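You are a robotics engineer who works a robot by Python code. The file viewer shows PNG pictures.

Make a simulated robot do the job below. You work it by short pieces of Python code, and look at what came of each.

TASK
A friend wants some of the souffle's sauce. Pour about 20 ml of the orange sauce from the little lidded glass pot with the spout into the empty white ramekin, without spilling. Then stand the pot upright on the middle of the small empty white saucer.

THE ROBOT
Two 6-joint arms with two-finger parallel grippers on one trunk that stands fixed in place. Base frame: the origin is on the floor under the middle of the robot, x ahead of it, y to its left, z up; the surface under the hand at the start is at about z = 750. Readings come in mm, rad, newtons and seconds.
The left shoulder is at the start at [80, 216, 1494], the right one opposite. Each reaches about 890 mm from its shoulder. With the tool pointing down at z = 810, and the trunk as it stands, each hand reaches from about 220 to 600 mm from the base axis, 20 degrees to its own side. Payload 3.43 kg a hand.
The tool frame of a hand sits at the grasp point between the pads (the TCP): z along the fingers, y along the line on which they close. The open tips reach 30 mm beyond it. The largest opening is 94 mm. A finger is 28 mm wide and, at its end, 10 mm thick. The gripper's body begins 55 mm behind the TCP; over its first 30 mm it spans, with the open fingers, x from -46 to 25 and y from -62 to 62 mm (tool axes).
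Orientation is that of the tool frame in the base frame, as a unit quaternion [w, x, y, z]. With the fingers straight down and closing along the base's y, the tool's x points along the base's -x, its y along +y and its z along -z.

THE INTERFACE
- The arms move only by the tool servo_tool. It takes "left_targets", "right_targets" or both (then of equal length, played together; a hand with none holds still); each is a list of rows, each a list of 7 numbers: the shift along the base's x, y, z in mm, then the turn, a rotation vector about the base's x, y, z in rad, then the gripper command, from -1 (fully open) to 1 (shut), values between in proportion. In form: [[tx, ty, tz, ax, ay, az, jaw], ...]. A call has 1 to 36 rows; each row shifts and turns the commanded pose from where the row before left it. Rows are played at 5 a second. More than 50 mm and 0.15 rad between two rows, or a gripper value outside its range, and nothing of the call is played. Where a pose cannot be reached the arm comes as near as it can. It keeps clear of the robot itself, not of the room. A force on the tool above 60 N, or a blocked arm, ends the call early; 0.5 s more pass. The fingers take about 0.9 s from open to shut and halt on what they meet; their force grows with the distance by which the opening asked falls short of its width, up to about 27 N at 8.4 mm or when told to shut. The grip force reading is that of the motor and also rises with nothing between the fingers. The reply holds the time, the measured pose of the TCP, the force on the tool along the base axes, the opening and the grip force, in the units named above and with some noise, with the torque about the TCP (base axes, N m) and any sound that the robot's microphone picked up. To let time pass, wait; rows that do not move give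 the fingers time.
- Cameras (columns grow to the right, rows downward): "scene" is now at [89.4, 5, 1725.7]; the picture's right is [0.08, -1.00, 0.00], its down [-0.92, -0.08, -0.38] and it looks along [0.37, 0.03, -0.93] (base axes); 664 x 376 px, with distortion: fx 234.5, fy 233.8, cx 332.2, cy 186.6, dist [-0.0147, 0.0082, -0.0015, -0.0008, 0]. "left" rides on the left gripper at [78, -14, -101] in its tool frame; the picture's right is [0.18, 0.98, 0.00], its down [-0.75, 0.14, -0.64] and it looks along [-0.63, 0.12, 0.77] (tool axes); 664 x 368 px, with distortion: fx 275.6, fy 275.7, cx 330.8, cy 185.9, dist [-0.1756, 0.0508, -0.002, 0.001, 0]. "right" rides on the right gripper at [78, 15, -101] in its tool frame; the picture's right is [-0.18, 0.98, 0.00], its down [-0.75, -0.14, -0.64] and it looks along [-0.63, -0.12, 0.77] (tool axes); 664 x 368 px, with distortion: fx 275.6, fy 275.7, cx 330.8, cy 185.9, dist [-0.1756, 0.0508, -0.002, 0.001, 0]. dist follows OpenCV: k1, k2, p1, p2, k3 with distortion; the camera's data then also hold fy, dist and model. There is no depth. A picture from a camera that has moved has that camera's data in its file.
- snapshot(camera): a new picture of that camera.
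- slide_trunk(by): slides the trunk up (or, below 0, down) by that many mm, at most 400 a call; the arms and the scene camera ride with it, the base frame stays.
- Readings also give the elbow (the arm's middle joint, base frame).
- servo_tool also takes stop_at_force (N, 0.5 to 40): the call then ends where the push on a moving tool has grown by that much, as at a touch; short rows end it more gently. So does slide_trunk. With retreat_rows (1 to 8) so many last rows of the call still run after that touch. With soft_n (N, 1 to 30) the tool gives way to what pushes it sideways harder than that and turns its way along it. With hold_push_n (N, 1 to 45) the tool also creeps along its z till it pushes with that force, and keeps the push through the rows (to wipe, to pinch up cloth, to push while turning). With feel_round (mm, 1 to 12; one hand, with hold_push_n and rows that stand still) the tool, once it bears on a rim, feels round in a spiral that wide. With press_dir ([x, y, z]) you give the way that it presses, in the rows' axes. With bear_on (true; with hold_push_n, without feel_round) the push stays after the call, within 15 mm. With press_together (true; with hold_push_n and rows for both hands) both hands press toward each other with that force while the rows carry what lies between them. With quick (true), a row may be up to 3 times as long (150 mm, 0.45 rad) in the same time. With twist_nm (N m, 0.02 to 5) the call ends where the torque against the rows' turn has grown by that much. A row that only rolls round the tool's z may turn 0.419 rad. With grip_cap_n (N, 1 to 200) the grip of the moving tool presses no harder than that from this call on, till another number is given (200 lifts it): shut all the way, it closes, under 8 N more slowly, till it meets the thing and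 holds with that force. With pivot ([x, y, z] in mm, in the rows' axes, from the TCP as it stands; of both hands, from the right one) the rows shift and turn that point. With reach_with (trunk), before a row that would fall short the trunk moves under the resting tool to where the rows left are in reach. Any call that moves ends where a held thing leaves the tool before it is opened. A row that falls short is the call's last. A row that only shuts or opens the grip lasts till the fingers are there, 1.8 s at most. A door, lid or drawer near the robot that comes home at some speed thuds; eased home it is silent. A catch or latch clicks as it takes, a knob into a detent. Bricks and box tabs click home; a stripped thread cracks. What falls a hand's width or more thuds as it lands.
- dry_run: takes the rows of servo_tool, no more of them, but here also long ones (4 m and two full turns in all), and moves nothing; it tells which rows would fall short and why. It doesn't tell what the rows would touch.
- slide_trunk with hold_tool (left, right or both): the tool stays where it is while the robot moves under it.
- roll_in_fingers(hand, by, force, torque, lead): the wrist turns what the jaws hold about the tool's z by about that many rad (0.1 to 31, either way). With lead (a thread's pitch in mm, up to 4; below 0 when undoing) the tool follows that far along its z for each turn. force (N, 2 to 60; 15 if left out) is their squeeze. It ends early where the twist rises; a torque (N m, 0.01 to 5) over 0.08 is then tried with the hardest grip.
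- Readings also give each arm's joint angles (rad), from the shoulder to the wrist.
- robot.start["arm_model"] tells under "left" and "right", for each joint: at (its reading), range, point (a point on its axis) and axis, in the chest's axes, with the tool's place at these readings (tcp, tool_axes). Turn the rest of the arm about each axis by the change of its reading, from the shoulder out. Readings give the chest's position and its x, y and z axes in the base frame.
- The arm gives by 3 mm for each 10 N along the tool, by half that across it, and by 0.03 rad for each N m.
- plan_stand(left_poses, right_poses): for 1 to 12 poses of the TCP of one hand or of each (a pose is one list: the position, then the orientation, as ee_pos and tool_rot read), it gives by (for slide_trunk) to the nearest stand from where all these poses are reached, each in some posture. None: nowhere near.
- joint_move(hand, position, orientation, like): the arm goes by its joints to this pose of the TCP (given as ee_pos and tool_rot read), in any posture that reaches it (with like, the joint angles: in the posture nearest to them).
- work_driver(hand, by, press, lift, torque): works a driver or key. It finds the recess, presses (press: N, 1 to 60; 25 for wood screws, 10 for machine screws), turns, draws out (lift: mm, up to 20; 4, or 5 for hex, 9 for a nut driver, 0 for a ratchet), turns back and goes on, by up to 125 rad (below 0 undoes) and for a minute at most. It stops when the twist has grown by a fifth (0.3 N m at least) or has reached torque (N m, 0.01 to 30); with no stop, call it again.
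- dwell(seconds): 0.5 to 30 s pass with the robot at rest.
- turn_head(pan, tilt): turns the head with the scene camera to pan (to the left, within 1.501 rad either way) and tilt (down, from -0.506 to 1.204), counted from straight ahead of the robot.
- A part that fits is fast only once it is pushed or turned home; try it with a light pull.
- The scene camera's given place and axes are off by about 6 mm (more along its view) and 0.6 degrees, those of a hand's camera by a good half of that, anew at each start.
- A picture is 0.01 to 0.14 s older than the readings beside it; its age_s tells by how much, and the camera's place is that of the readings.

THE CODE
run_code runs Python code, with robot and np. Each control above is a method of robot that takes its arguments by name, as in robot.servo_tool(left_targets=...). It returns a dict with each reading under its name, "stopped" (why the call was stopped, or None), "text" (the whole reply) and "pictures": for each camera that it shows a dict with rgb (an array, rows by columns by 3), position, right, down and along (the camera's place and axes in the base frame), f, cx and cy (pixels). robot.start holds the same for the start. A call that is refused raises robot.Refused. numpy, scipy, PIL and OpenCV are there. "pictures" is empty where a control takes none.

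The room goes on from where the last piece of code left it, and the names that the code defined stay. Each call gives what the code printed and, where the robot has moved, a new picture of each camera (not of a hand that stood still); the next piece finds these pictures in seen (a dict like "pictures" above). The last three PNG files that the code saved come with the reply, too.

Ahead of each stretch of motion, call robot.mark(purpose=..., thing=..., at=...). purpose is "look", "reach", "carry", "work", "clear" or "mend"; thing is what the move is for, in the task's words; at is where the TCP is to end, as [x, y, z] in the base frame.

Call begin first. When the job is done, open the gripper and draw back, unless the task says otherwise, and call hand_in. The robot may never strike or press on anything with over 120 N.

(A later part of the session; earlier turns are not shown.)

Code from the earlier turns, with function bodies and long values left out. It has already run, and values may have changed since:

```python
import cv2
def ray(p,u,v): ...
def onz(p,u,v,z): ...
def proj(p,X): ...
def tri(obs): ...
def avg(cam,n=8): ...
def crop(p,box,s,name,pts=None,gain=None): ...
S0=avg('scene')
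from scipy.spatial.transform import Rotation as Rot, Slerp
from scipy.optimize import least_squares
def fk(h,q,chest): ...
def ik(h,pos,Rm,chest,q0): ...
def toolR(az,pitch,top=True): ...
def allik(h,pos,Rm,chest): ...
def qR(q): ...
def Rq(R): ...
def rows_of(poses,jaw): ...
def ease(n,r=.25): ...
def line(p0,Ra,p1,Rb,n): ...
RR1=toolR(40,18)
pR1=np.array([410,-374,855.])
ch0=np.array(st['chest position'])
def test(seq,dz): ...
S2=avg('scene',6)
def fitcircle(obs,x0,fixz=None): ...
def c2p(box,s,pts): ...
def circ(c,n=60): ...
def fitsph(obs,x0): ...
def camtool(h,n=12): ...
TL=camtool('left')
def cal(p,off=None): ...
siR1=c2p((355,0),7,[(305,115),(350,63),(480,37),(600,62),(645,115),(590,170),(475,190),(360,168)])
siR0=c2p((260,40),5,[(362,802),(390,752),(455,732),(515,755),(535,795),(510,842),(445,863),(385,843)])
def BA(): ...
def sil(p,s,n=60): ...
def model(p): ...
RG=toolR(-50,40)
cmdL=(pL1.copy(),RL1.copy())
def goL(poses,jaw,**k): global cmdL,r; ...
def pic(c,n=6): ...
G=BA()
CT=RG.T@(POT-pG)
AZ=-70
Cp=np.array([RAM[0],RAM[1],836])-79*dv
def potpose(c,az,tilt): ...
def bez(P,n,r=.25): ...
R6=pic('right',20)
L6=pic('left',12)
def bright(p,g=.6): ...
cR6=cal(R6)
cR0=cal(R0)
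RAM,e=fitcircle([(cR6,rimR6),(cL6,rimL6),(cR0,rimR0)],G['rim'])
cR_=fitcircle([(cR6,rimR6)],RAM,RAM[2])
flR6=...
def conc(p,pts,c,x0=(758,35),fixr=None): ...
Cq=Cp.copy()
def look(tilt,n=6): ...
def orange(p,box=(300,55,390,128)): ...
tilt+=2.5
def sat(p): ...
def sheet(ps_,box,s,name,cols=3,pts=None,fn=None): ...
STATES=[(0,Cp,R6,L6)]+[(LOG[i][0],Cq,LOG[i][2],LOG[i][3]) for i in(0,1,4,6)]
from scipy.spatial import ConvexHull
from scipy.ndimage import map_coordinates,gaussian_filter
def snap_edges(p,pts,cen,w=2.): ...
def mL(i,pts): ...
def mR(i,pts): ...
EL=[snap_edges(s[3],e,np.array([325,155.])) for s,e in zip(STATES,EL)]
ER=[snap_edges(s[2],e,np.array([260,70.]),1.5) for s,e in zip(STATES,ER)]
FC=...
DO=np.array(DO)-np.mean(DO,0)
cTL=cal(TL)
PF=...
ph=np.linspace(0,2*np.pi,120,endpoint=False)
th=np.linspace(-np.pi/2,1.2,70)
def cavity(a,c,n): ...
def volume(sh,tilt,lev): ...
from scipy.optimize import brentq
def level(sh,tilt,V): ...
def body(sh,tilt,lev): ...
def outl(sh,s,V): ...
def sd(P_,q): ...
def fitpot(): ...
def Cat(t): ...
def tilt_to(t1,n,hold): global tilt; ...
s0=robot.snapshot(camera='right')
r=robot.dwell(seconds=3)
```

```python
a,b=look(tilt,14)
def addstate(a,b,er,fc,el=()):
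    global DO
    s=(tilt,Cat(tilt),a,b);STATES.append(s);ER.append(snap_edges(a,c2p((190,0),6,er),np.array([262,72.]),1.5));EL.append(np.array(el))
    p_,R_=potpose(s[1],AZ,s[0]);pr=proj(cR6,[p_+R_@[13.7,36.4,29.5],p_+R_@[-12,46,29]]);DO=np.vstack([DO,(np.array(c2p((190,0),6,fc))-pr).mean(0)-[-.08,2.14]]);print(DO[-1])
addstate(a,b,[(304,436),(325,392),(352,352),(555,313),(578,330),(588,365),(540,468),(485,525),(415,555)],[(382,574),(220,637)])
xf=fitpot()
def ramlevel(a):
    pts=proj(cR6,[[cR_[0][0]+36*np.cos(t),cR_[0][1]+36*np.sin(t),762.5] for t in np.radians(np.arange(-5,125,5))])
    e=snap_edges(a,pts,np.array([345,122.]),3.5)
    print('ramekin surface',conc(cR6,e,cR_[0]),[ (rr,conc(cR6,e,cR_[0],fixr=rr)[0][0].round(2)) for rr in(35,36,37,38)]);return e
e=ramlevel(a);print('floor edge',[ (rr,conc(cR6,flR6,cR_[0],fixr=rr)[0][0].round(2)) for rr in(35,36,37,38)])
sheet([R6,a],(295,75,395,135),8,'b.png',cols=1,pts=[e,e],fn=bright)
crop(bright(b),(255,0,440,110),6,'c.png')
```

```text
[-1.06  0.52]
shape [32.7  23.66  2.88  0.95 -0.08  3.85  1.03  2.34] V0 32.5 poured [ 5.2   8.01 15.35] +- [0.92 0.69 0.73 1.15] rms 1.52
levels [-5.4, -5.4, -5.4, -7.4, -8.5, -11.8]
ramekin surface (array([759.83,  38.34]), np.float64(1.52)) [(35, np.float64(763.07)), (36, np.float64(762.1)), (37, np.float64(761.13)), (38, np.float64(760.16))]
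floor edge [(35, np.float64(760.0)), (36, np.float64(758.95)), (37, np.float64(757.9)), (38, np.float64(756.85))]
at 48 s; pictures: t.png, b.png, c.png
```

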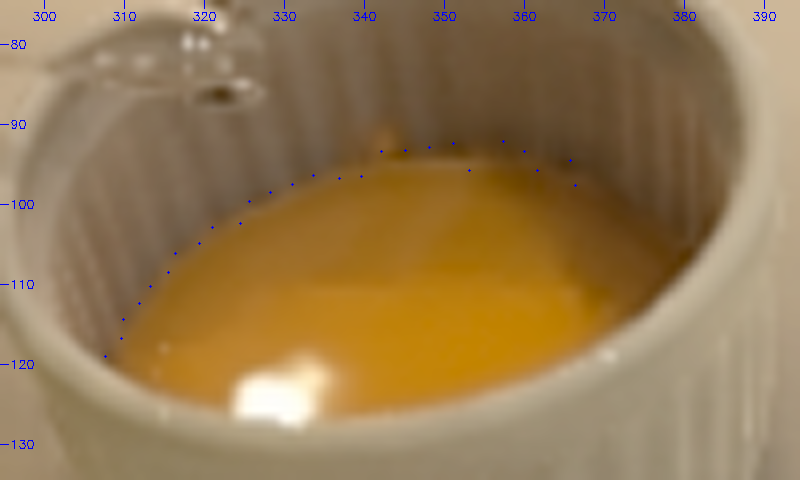

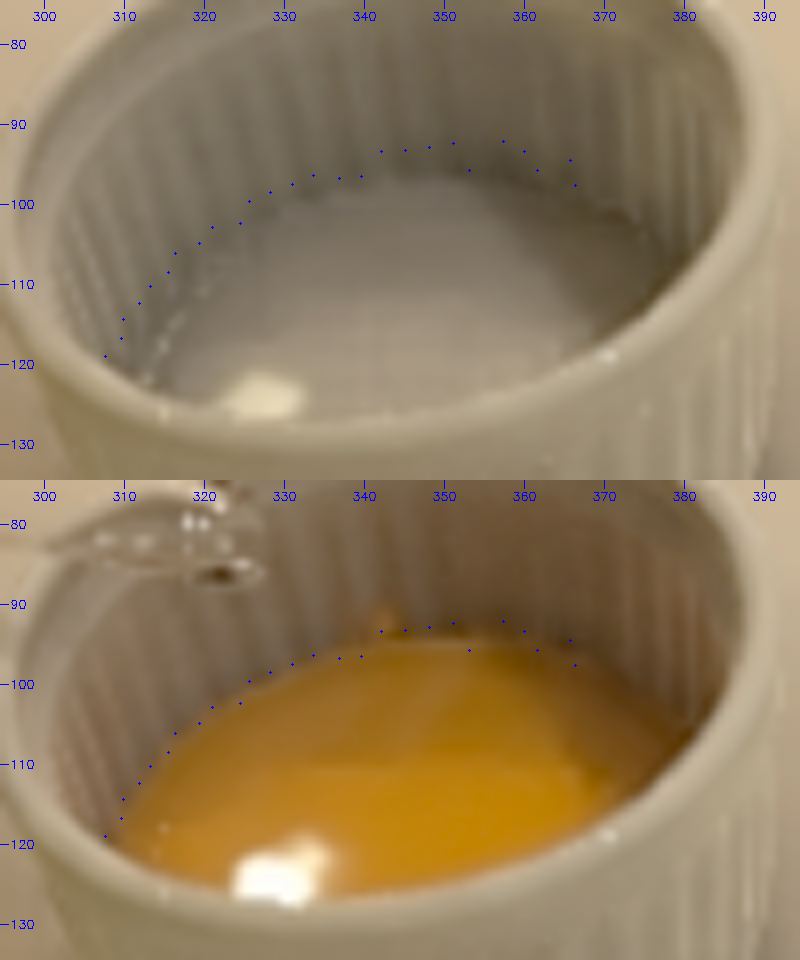

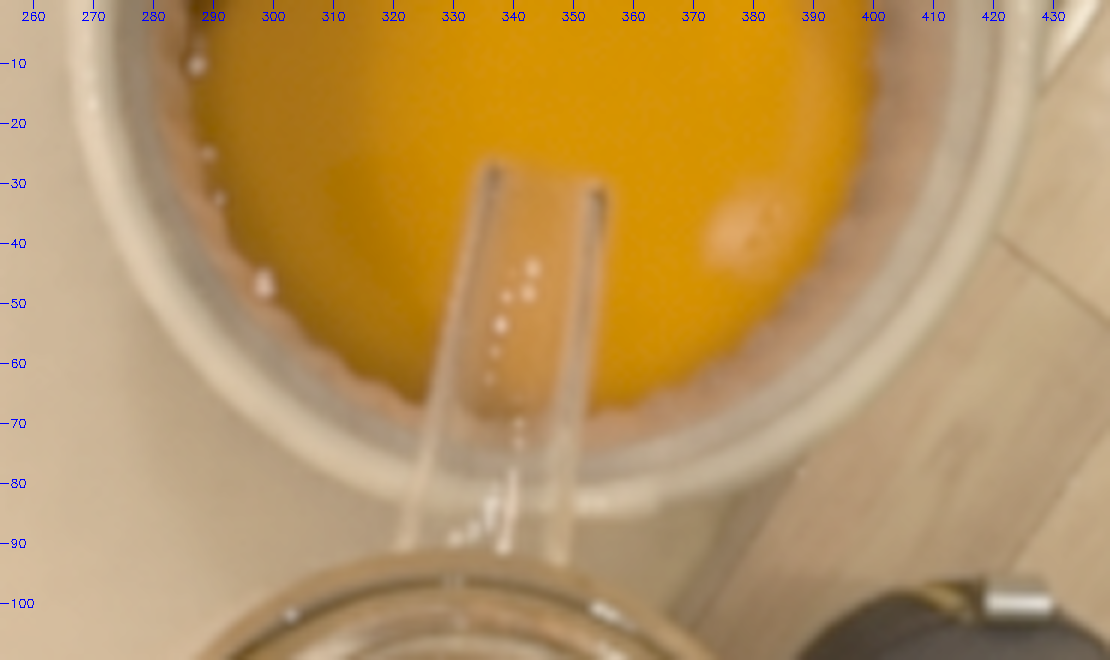

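```python
for t in(39,42,43,44,45,46):
    lv=10.4*np.cos(np.radians(t))-31.2*np.sin(np.radians(t))-.25;print(t,round(lv,1),round(xf[8]-volume(xf[:6],t,lv-xf[5]),1))
A39=a
tilt_to(44,10,0)
r=robot.dwell(seconds=3);print(r['time_s'])
a,b=look(tilt,8)
```

```text
39 -11.8 15.3
42 -13.4 18.1
43 -13.9 19.0
44 -14.4 19.8
45 -15.0 20.6
46 -15.5 21.4
{'stopped': None, 'time_s': 50.1, 'left_ee_pos': [483.2, -226.6, 853.5], 'left_contact_force': [-0.2, 0.5, 0.2], 'left_wrist_torque': [-0.01, -0.03, -0.01], 'left_finger_gap': 72.6, 'left_finger_force': 15.4} cmd [ 483.74 -225.99  854.82] rot err [ 0.25 -0.06 -0.17]
53.1
at 53 s; pictures: scene, left, a.png
```

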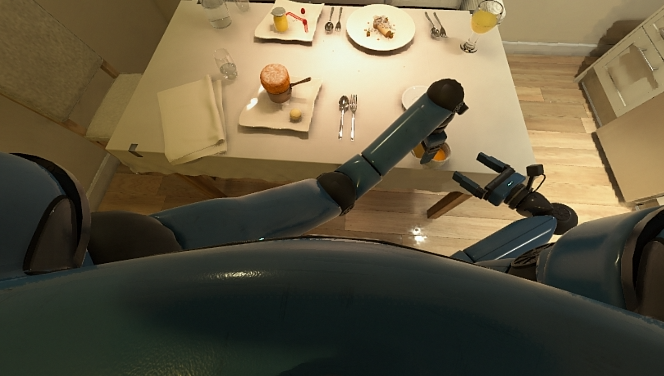

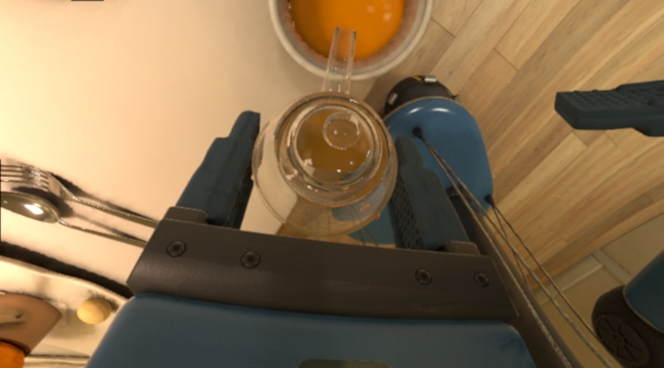

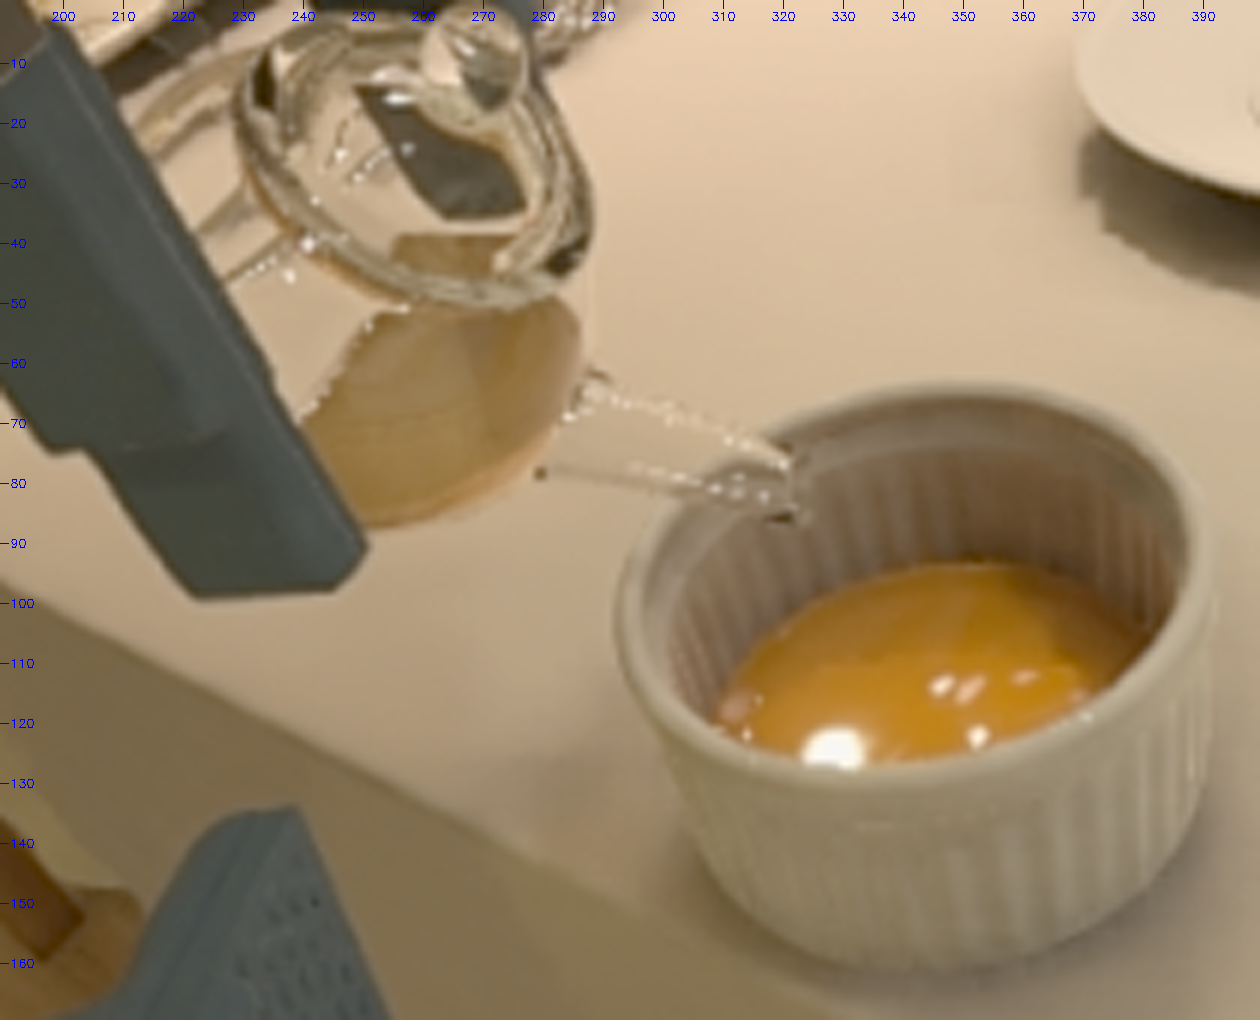

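```python
a,b=look(tilt,16);A44=a
addstate(a,b,[(318,408),(340,370),(368,332),(548,298),(572,312),(581,345),(530,438),(475,493),(405,524)],[(369,547),(198,601)])
xf=fitpot()
def profile(p,rr=36,angs=np.arange(50,121,2)):
    zs=np.arange(752,772,.25);f=p['rgb'].astype(float);out=[]
    for z in zs:
        q=proj(cR6,[[cR_[0][0]+rr*np.cos(t),cR_[0][1]+rr*np.sin(t),z] for t in np.radians(angs)])
        out.append([map_coordinates(f[...,k],q[:,::-1].T,order=1).mean() for k in range(3)])
    return zs,np.array(out)
for angs in(np.arange(10,45,2),np.arange(50,85,2),np.arange(85,121,2)):
    print(angs[[0,-1]])
    for nm,p in(('empty',R6),('33.5',STATES[4][2]),('39',A39),('44',A44)):
        zs,o=profile(p,36,angs);v=o.sum(1) if nm=='empty' else o[:,0]-o[:,2]
        g=-np.gradient(gaussian_filter(v,1.5));i=g[8:-8].argmax()+8;w=np.maximum(g[i-8:i+9]-g[i]*.4,0)
        print('  ',nm,round((zs[i-8:i+9]*w).sum()/w.sum(),2),v[12:60:4].round(0))
sheet([R6,A39,A44],(295,80,395,130),7,'b.png',cols=1,fn=bright)
```

```text
[-0.25 -0.25]
shape [32.63 22.66  2.74  1.02 -0.1   2.48  1.15  2.27] V0 33.0 poured [ 5.38  8.23 15.75 18.17] +- [0.64 0.64 0.68 0.99 0.76] rms 1.55
levels [-5.4, -5.5, -5.5, -7.6, -8.8, -12.2, -13.8]
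[10 44]
   empty 757.0 [149. 142. 129. 116. 108. 108. 110. 114. 119. 124. 129. 134.]
   33.5 759.24 [85. 81. 76. 69. 60. 52. 44. 38. 34. 32. 32. 33.]
   39 760.77 [91. 88. 84. 80. 76. 69. 61. 53. 47. 43. 41. 40.]
   44 762.18 [94. 91. 88. 85. 82. 77. 70. 60. 50. 42. 37. 36.]
[50 84]
   empty 757.85 [174. 171. 166. 158. 149. 146. 149. 153. 158. 163. 166. 169.]
   33.5 758.75 [62. 60. 56. 50. 43. 37. 32. 29. 28. 28. 29. 30.]
   39 760.89 [95. 92. 89. 86. 79. 70. 59. 48. 40. 35. 34. 34.]
   44 762.22 [97. 95. 92. 90. 87. 82. 74. 63. 52. 42. 37. 34.]
[ 85 119]
   empty 755.25 [206. 189. 176. 170. 168. 167. 169. 172. 176. 181. 186. 191.]
   33.5 755.57 [27. 26. 25. 24. 24. 24. 25. 26. 26. 27. 28. 29.]
   39 762.03 [98. 97. 96. 94. 90. 85. 77. 67. 58. 50. 44. 41.]
   44 763.48 [95. 94. 93. 92. 90. 87. 83. 77. 69. 60. 52. 46.]
at 53 s; pictures: a.png, t.png, b.png
```

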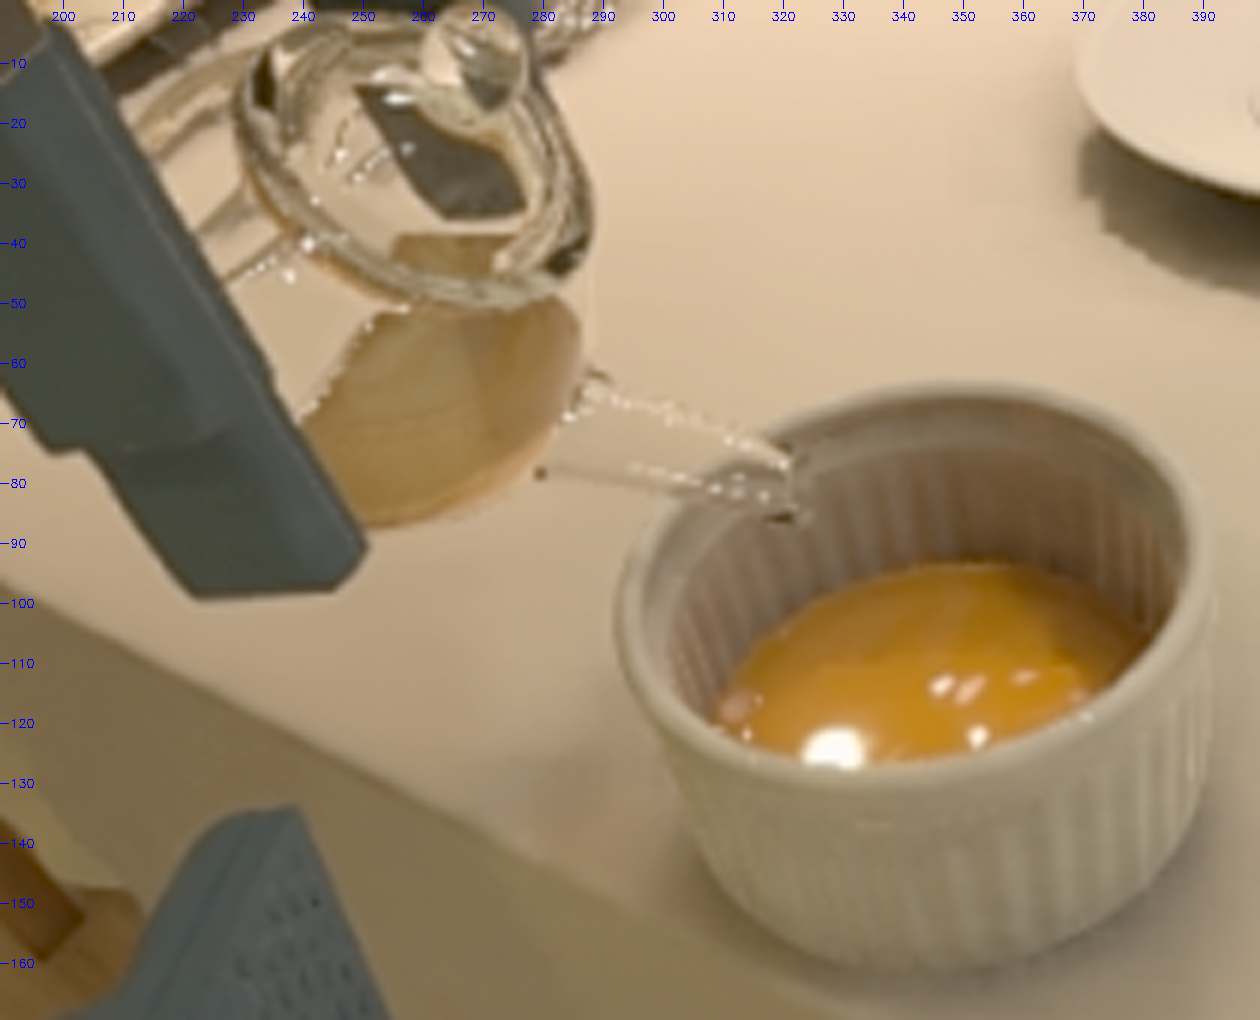

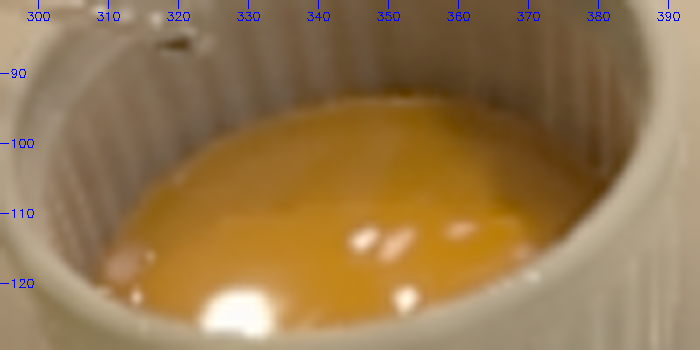

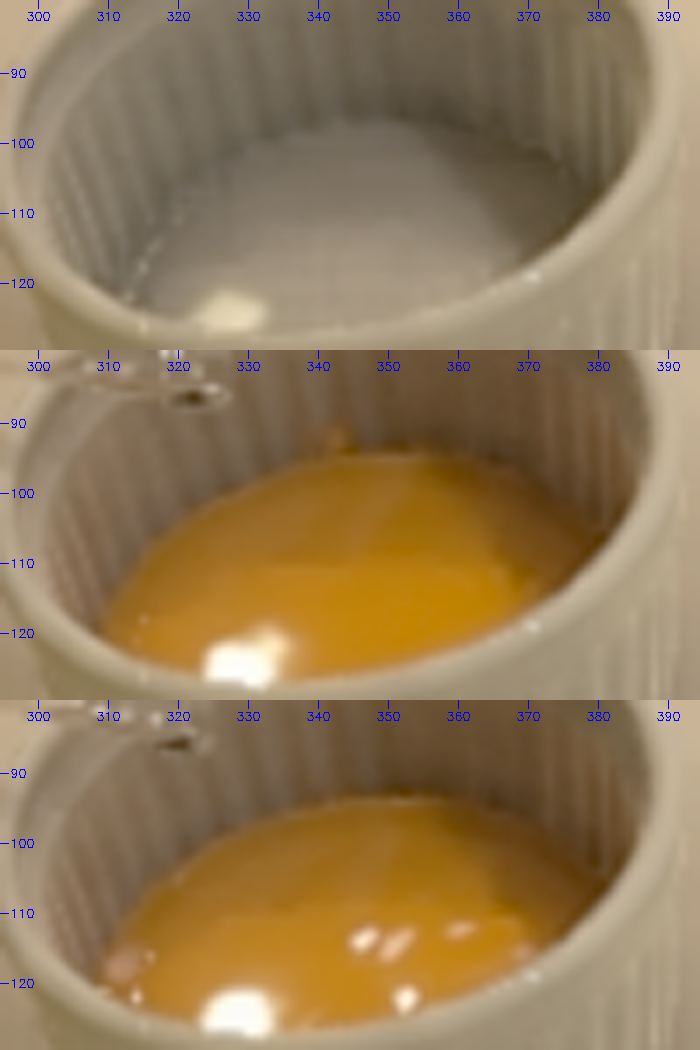

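```python
c0=Cat(tilt)
poses=[potpose(c0+(Cp-c0)*s,AZ,tilt*(1-s)) for s in ease(13,.35)][1:]
robot.mark(purpose="work",thing="end the pour, pot upright over the ramekin",at=[float(x) for x in poses[-1][0]])
goL(poses+[poses[-1]]*4,1);tilt=0
a,b=look(0,14);R7=a;L7=pic('left',10)
sheet([R6,R7],(205,20,300,105),7,'b.png',cols=2,fn=bright)
sheet([L6,L7],(245,85,405,245),4,'c.png',cols=2,fn=bright)
```

```text
{'stopped': None, 'time_s': 56.6, 'left_ee_pos': [478.9, -216.1, 846.8], 'left_contact_force': [-0.4, -0.4, -0.1], 'left_wrist_torque': [-0.01, 0.02, 0.06], 'left_finger_gap': 72.6, 'left_finger_force': 15.9} cmd [ 480.19 -216.23  847.45] rot err [0.03 0.04 0.12]
left_mean force: [0.12, -0.17, -1.14]
right_mean force: [-0.18, 0.13, 0.04]
at 57 s; pictures: scene, left, b.png, t.png, c.png
```

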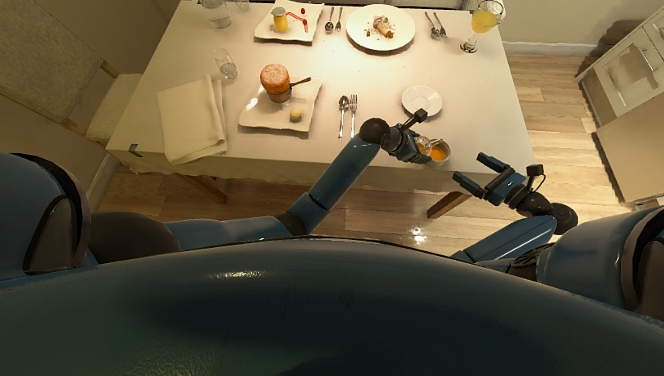

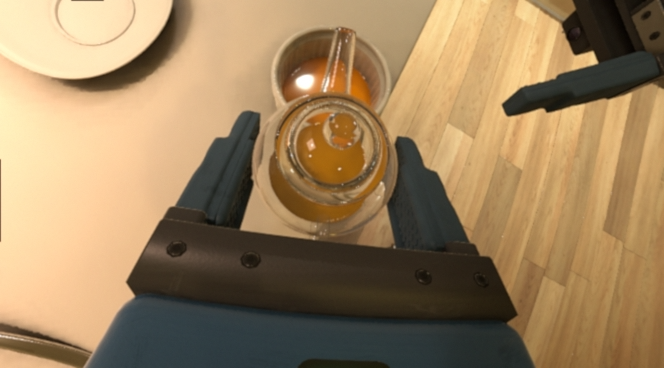

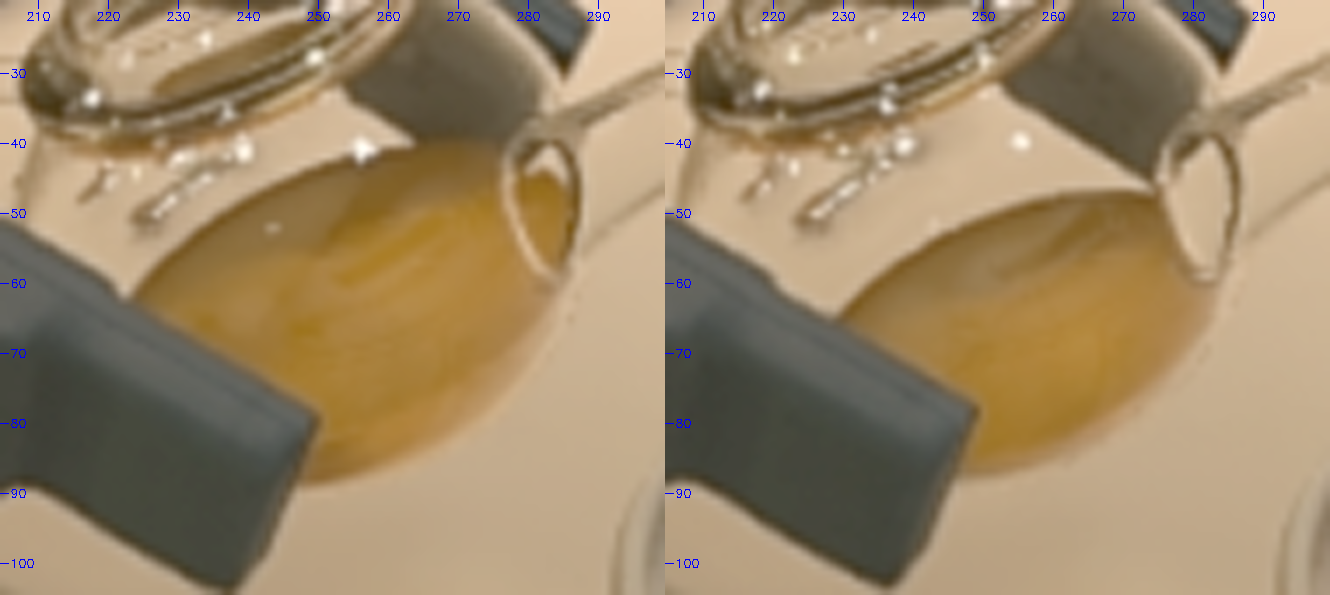

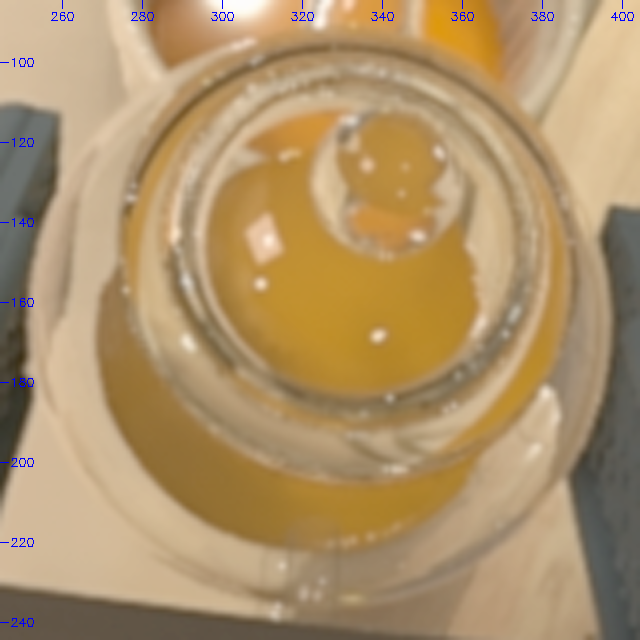

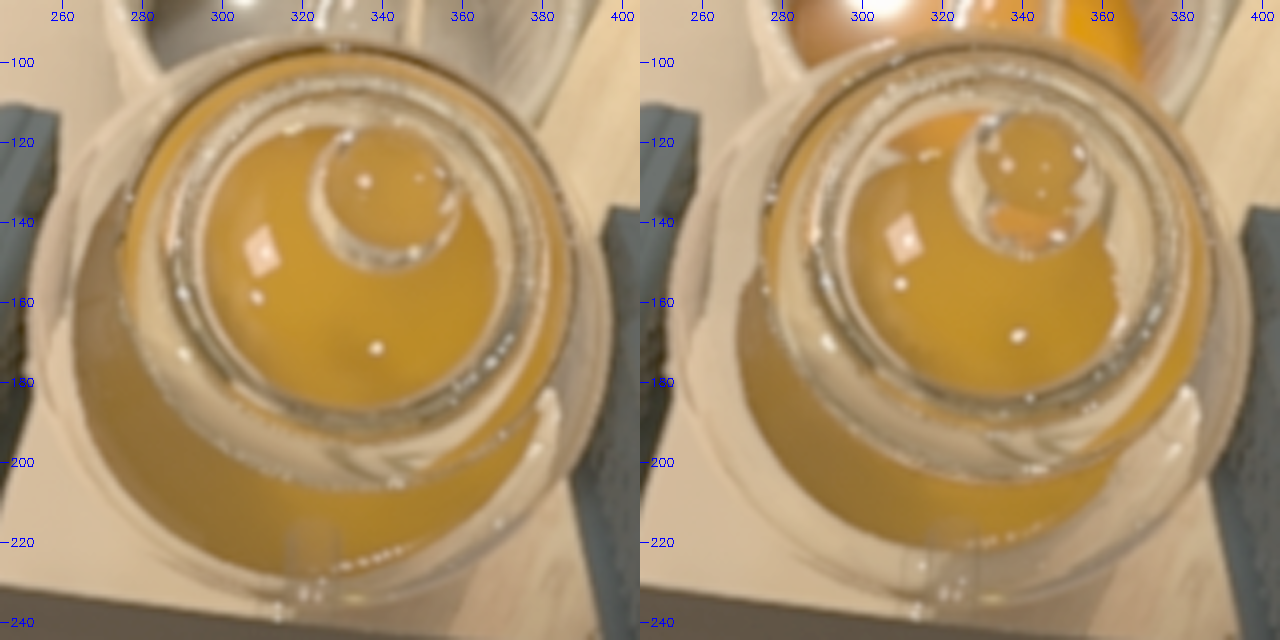

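```python
eR7=snap_edges(R7,c2p((205,20),7,[(x-665,y) for x,y in[(842,312),(870,277),(915,243),(970,213),(1030,196),(1090,189)]]),np.array([260,85.]),1.5)+[.6,.7]
eR6=snap_edges(R6,c2p((205,20),7,[(136,292),(165,258),(215,220),(275,183),(330,161),(395,145)]),np.array([260,85.]),1.5)
eL7=snap_edges(L7,c2p((245,85),4,[(x-640,y) for x,y in[(745,297),(737,345),(745,405),(775,465),(825,515),(885,545),(1010,545),(1070,515),(1105,480)]]),np.array([323,168.]))
eL6=snap_edges(L6,c2p((245,85),4,[(95,235),(73,320),(83,410),(120,485),(185,545),(260,575),(400,570),(470,530),(520,465)]),np.array([323,168.]))
p_,R_=potpose(Cp,AZ,0);cW=dict(cTL);cW.update(position=p_+R_@cTL['position'],right=R_@cTL['right'],down=R_@cTL['down'],along=R_@cTL['along'])
out=[]
for el,er in((eL6,eR6),(eL7,eR7)):
    c,e=fitcircle([(cW,el),(cR6,er-[0,2.1])],[*Cp[:2],825,31]);out.append(c);print(c,e)
h=out[0][2]-out[1][2];r1,r2=out[0][3],out[1][3]
print('drop',h,'poured ml',np.pi*h/6*(3*r1**2+3*r2**2+h*h*1.5)/1000)
for angs in(np.arange(10,45,2),np.arange(50,85,2),np.arange(85,121,2)):
    zs,o=profile(R7,36,angs);v=o[:,0]-o[:,2];g=-np.gradient(gaussian_filter(v,1.5));i=g[8:-8].argmax()+8;w=np.maximum(g[i-8:i+9]-g[i]*.4,0);print((zs[i-8:i+9]*w).sum()/w.sum())
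crop(L7,(0,0,190,100),6,'a.png',gain=1.5)
sheet([L6,L7],(265,20,395,110),6,'b.png',cols=2,fn=bright)
```

```text
[ 483.5 -225.7  830.2   32.2] 0.24
[ 483.4 -226.4  824.2   29.4] 0.23
drop 6.0 poured ml 18.088033862308595
761.9194648194851
761.7288380156401
762.6992186574548
at 57 s; pictures: a.png, t.png, b.png
```

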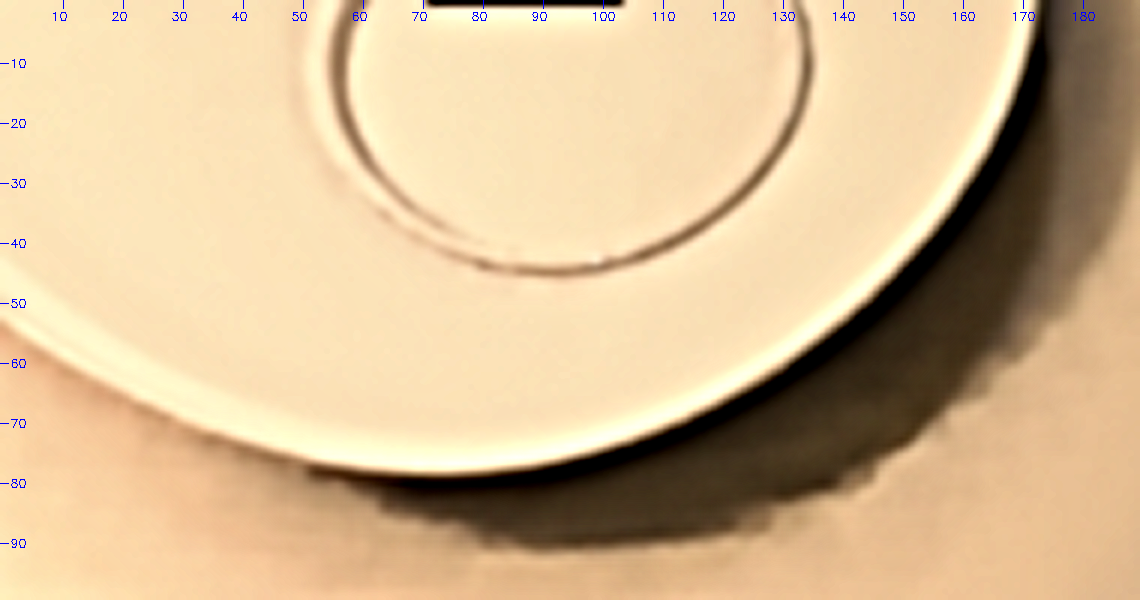

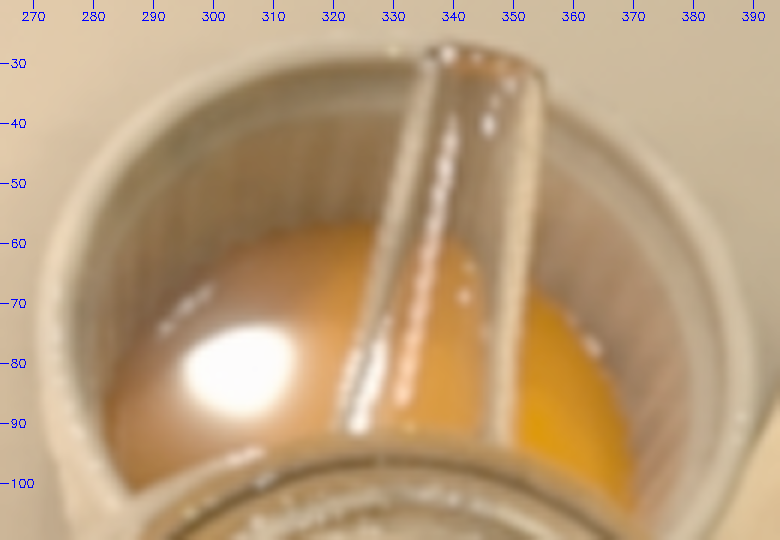

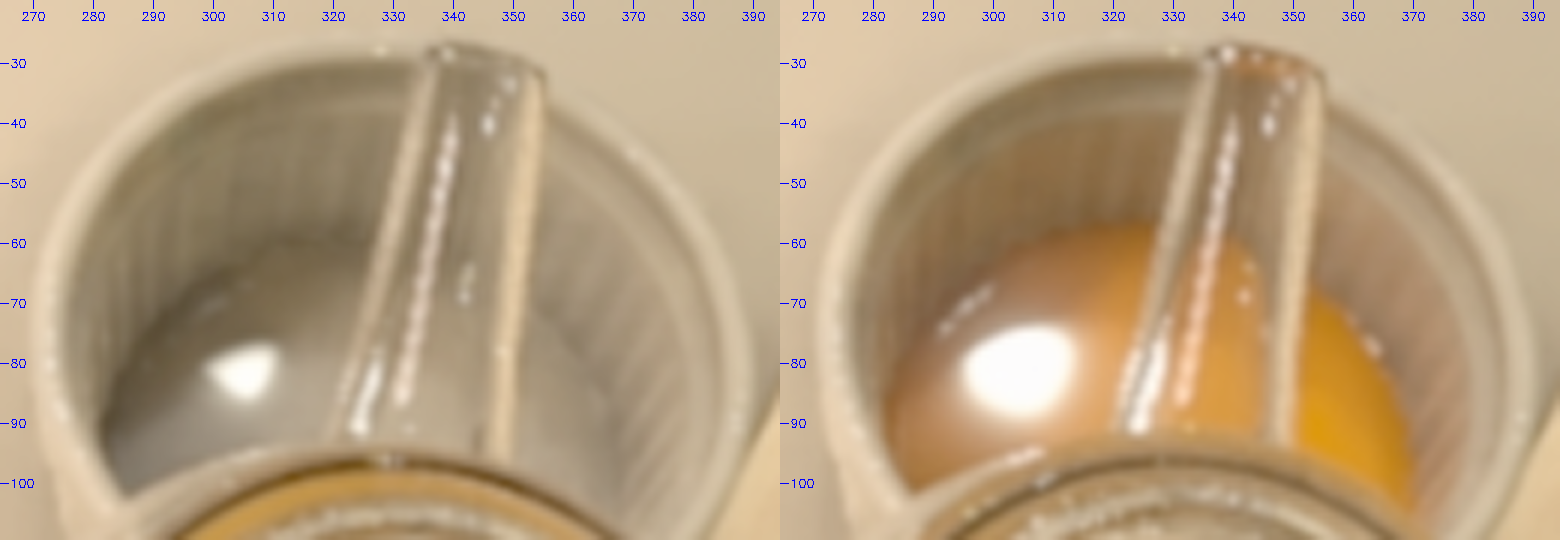

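```python
def shift(A,Bb,box):
    g=lambda p:np.ascontiguousarray(p['rgb'][box[1]:box[3],box[0]:box[2]].astype(np.float32).mean(2))
    return cv2.findTransformECC(g(A),g(Bb),np.eye(2,3,dtype=np.float32),cv2.MOTION_TRANSLATION,(3,100,1e-6),None,1)[1][:,2]
print('finger',shift(R6,R7,(215,88,246,110)),'spout',shift(R6,R7,(292,15,330,50)),'lid',shift(R6,R7,(208,15,255,42)),'ramekin',shift(R6,R7,(290,130,400,168)),shift(R6,A44,(290,130,400,168)))
b39=cal(STATES[5][3])
es=c2p((255,0),6,[(192,30),(215,180),(270,310),(340,375),(410,405),(620,408),(720,368),(800,285),(850,190),(876,50)])
rs=c2p((255,0),6,[(88,30),(120,200),(200,360),(320,465),(620,503),(780,450),(900,345),(990,190),(1022,50)])
print('sauce',fitcircle([(b39,es)],RAM,761.5),'rim',fitcircle([(b39,rs)],RAM,793.8))
cL7=cal(L7)
siL7=c2p((0,0),6,[(330,60),(345,150),(410,228),(490,266),(560,272),(650,255),(740,200),(795,120),(808,50)])
soL7=c2p((0,0),6,[(100,380),(250,450),(440,480),(620,450),(800,355),(940,225),(1020,90)])
soR1=c2p((355,0),7,[(103,70),(140,160),(280,222),(480,245),(680,218),(820,150),(876,60)])
soR0=c2p((260,40),5,[(248,820),(290,735),(380,677),(465,664),(570,687),(640,750),(655,800),(620,880),(340,940),(275,885)])
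SAU,e=fitcircle([(cL7,siL7),(cR6,siR1),(cR0,siR0)],G['sau']);print(SAU,e,fitcircle([(cL7,siL7)],SAU,SAU[2]))
print(fitcircle([(cL7,soL7),(cR6,soR1),(cR0,soR0)],[733,-273,770,75]))
for dz in(400,420,440):
  c=ch0-[0,0,dz]
  for nm,cc,az in[('here',Cp,-70),('above',[*SAU[:2],815],-50),('down',[*SAU[:2],783],-50),('down',[*SAU[:2],783],-47)]:
    q,e=ik('left',*potpose(cc,az,0),c,r['left_joint angles']);print(dz,nm,q,round(e,1),fk('left',q,c)[2][3])
  q,e=ik('right',pR1,RR1,c,r['right_joint angles']);print('  right',q,round(e,1),fk('right',q,c)[2][3])
```

```text
finger [-0.73 -0.93] spout [-0.9  -0.82] lid [ 0.23 -0.45] ramekin [0.01 0.1 ] [-0.01  0.12]
sauce (array([ 508.5, -295.8,  761.5,   36.9]), np.float64(0.51)) rim (array([ 509.2, -295.9,  793.8,   42.4]), np.float64(0.54))
[ 734.6 -272.1  756.1   33.1] 1.2 (array([ 732.7, -270.4,  756.1,   32.6]), np.float64(0.19))
(array([ 735.9, -271.8,  768. ,   74.2]), np.float64(1.37))
400 here [-0.69  0.46  0.    1.88  0.4  -1.54  2.77] 0.0 [229.77  92.4  785.18]
400 above [-0.58  1.07  0.    0.64  0.29 -0.87  2.76] 0.0 [360.85  30.39 952.37]
400 down [-0.58  1.08  0.    0.52  0.32 -0.77  2.72] 0.0 [361.93  29.68 955.48]
400 down [-0.59  1.06  0.    0.56  0.25 -0.77  2.81] 0.0 [357.26  27.63 948.97]
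  right [ 1.    0.1   0.    2.19  1.41 -1.87  2.25] 0.0 [ 119.16 -277.26  736.96]
420 here [-0.69  0.49  0.    1.9   0.4  -1.59  2.79] 0.0 [237.96  85.7  772.05]
420 above [-0.58  1.08  0.    0.69  0.28 -0.93  2.78] 0.0 [361.55  29.94 934.36]
420 down [-0.58  1.07  0.    0.6   0.3  -0.84  2.75] 0.0 [360.86  30.39 932.39]
420 down [-0.59  1.05  0.    0.63  0.23 -0.84  2.84] 0.0 [356.58  28.08 927.11]
  right [ 1.    0.13  0.    2.22  1.43 -1.88  2.31] 0.0 [ 125.99 -287.99  719.76]
440 here [-0.69  0.53  0.    1.91  0.4  -1.64  2.81] 0.0 [246.47  78.73 759.77]
440 above [-0.58  1.09  0.    0.72  0.27 -0.98  2.8 ] 0.0 [362.89  29.06 918.3 ]
440 down [-0.58  1.07  0.    0.66  0.29 -0.9   2.77] 0.0 [361.04  30.27 912.9 ]
440 down [-0.59  1.06  0.    0.69  0.22 -0.89  2.85] 0.0 [357.    27.81 908.25]
  right [ 1.    0.17  0.    2.25  1.45 -1.89  2.38] 0.0 [ 133.47 -299.71  703.38]
at 57 s; pictures: none, as the robot has not moved
```

```python
SC=np.array([733.6,-271.2,797.])
robot.mark(purpose="carry",thing="little lidded glass pot to the small white saucer",at=[float(x) for x in potpose([*SC[:2],780],-50,0)[0]])
r=robot.slide_trunk(by=-160,hold_tool='both');print(r['stopped'],r['left_ee_pos'],r['right_ee_pos'],r['chest position'],Rot.from_matrix(qR(r['left_tool_rot'])@cmdL[1].T).as_rotvec()*57.3)
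X,e=bez([Cp,[620,-235,845],[*SC[:2],850],SC],20,.35)
poses=[potpose(c,AZ+(-50-AZ)*min(1,s/.95),0) for c,s in zip(X,e)][1:]
d=robot.dry_run(left_targets=rows_of([cmdL]+poses+[potpose([*SC[:2],776],-50,0)],1))['text'];print(d)
if 'every row' in d and not r['stopped'] and np.linalg.norm(np.array(r['left_ee_pos'])-cmdL[0])<5:
    goL(poses,1)
    L8=pic('left');R8=pic('right')
    crop(L8,(160,20,480,260),4,'a.png',gain=.7);crop(bright(R8),(345,0,505,70),7,'b.png')
```

```text
None [480.1, -215.7, 848.4] [410.9, -375.1, 855.0] [1.6, -0.0, 1064.0] [0.03 0.04 0.12]
every row is in reach
{'stopped': None, 'time_s': 64.1, 'left_ee_pos': [728.2, -264.5, 807.5], 'left_contact_force': [0.4, -0.3, -1.6], 'left_wrist_torque': [0.03, 0.0, -0.04], 'left_finger_gap': 72.6, 'left_finger_force': 16.1} cmd [ 728.03 -264.56  808.45] rot err [ 0.4  -0.27  0.25]
at 64 s; pictures: scene, left, a.png, b.png
```

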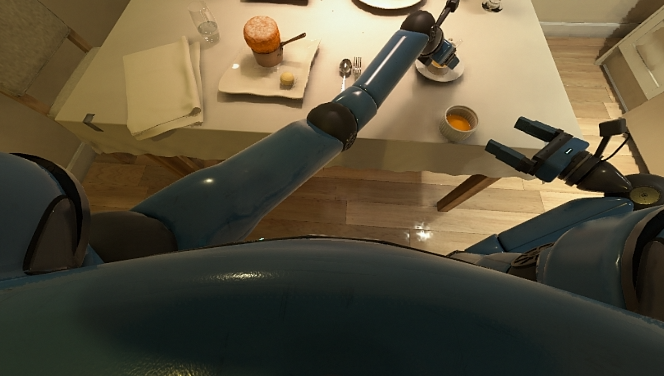

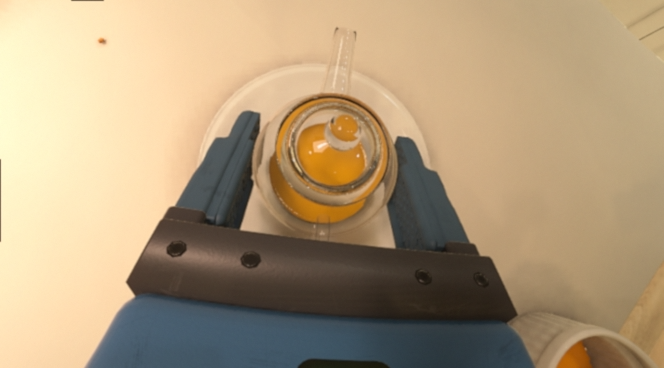

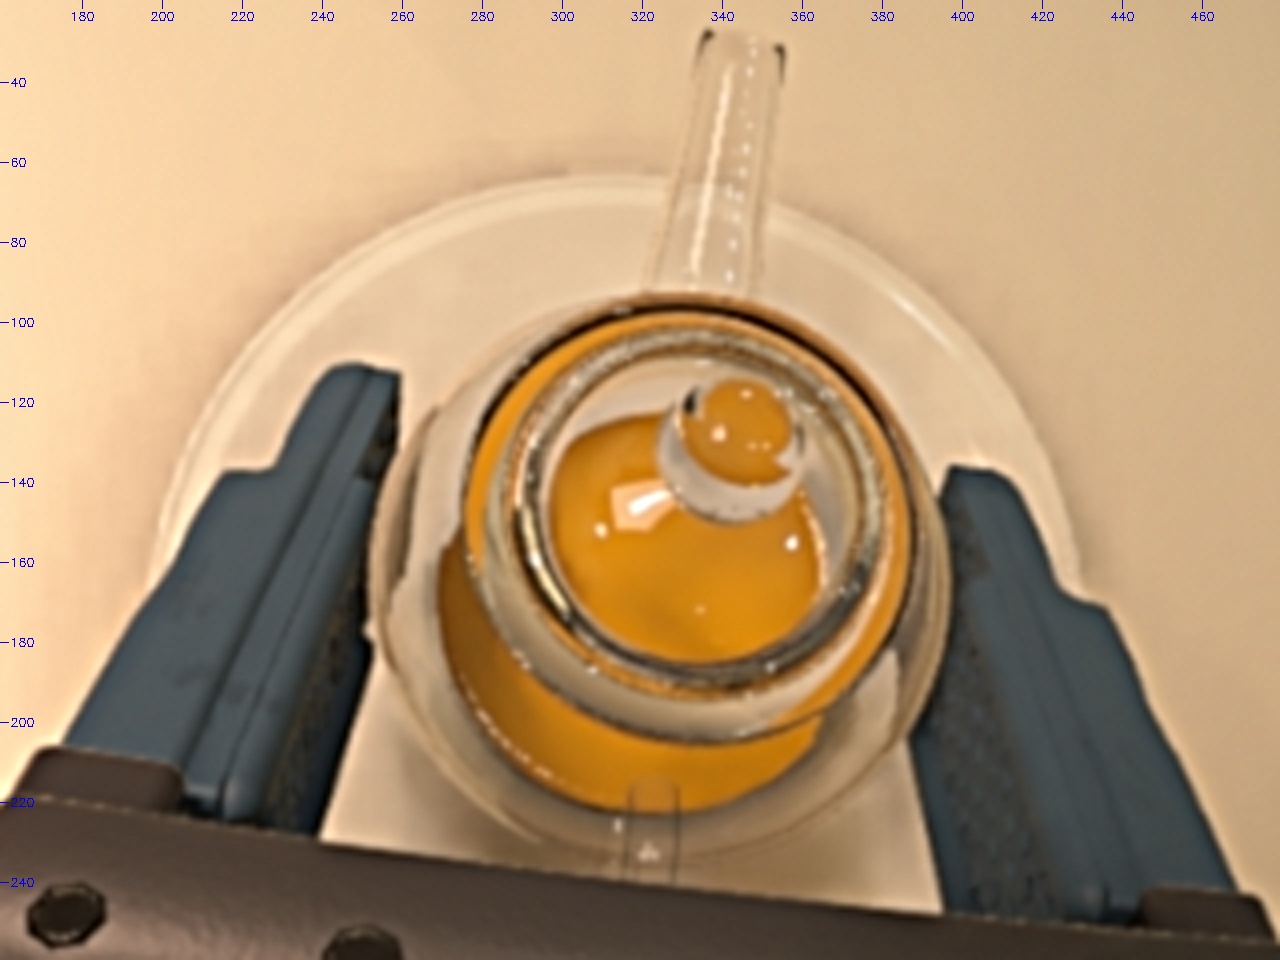

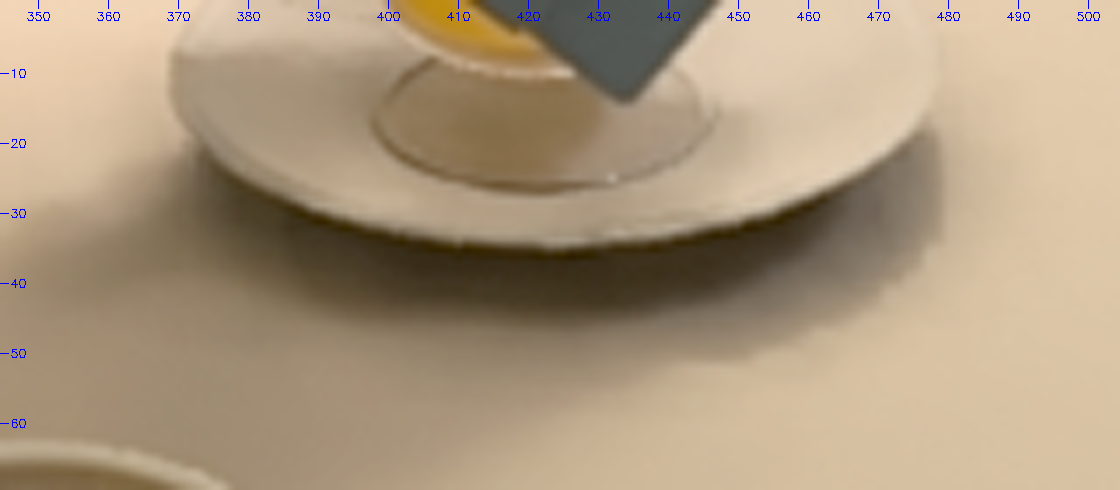

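```python
p_,R_=cmdL;cW=dict(cTL);cW.update(position=p_+R_@cTL['position'],right=R_@cTL['right'],down=R_@cTL['down'],along=R_@cTL['along'])
so8=c2p((160,20),4,[(160,525),(205,410),(300,290),(430,208),(560,176),(640,175),(800,210),(920,282),(1010,385),(1070,520)])
c8,e=fitcircle([(cW,so8)],[733,-271,768,74],768);print(c8,e)
sp=onz(cW,102,41,752);print('speck',sp,proj(cal(S2),sp),proj(cal(S0),sp))
u,v=proj(cal(S2),sp)[0].astype(int);crop(S2,(u-25,v-20,u+25,v+20),10,'c.png',gain=2)
if np.linalg.norm(c8[:2]-SC[:2])<6:
    xy=c8[:2]
    zs=[795,792.5,790,788,786.5,785.3,784.2,783.2,782.2,781.2,780.2,779.2,778.2,777.2,776.2]
    poses=[potpose([*(SC[:2]+(xy-SC[:2])*min(1,(i+1)/4)),z],-50,0) for i,z in enumerate(zs)]
    robot.mark(purpose="carry",thing="little lidded glass pot onto the saucer's middle",at=[float(x) for x in potpose([*xy,780],-50,0)[0]])
    goL(poses,1,stop_at_force=2.2);print(r['text'])
    R9=pic('right');crop(bright(R9),(345,0,505,70),7,'b.png')
```

```text
[ 736.5 -275.6  768.    74.7] 0.28
speck [ 919.92 -222.49  752.  ] [[405.31  67.18]] [[390.59 111.52]]
{'stopped': "stopped in row 14 (left hand): the force on the tool changed by as much as was asked; the commanded pose now lies on the row's line, as far along as the tool got", 'time_s': 67.4, 'left_ee_pos': [730.3, -269.0, 791.4], 'left_contact_force': [-0.1, -0.2, -0.8], 'left_wrist_torque': [-0.01, -0.04, 0.02], 'left_finger_gap': 72.6, 'left_finger_force': 15.6} cmd [ 730.93 -268.96  787.65] rot err [ 0.31 -0.22  0.21]
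time_s: 67.4
left_ee_pos: [730.3, -269.0, 791.4]
left_tool_rot: [0.175, 0.822, -0.383, 0.384]
left_contact_force: [-0.1, -0.2, -0.8]
left_wrist_torque: [-0.01, -0.04, 0.02]
left_finger_gap: 72.6
left_finger_force: 15.6
left_joint angles: [-0.586, 1.1, 0.0, 0.557, 0.29, -0.826, 2.752]
left_elbow: [361.1, 28.0, 932.9]
right_ee_pos: [410.3, -376.6, 854.4]
right_tool_rot: [-0.202, 0.761, 0.279, 0.55]
right_contact_force: [-0.1, 0.0, -0.3]
right_wrist_torque: [0.01, 0.0, -0.03]
right_finger_gap: 94.1
right_finger_force: 0.0
right_joint angles: [1.004, 0.157, 0.0, 2.231, 1.445, -1.892, 2.344]
right_elbow: [130.4, -294.1, 709.4]
left joints allow a turn about the tool's z of: [5.76, -0.175]
trunk travel left (down, up): [-397.0, 443.0]
chest position: [1.5, 0.1, 1064.0]
chest axes: [[1.0, 0.0, -0.0003], [0.0, 1.0, 0.0002], [0.0003, -0.0002, 1.0]]
head pan, tilt: [0.082, 1.185]
stopped in row 14 (left hand): the force on the tool changed by as much as was asked; the commanded pose now lies on the row's line, as far along as the tool got
at 67 s; pictures: scene, left, c.png, b.png
```

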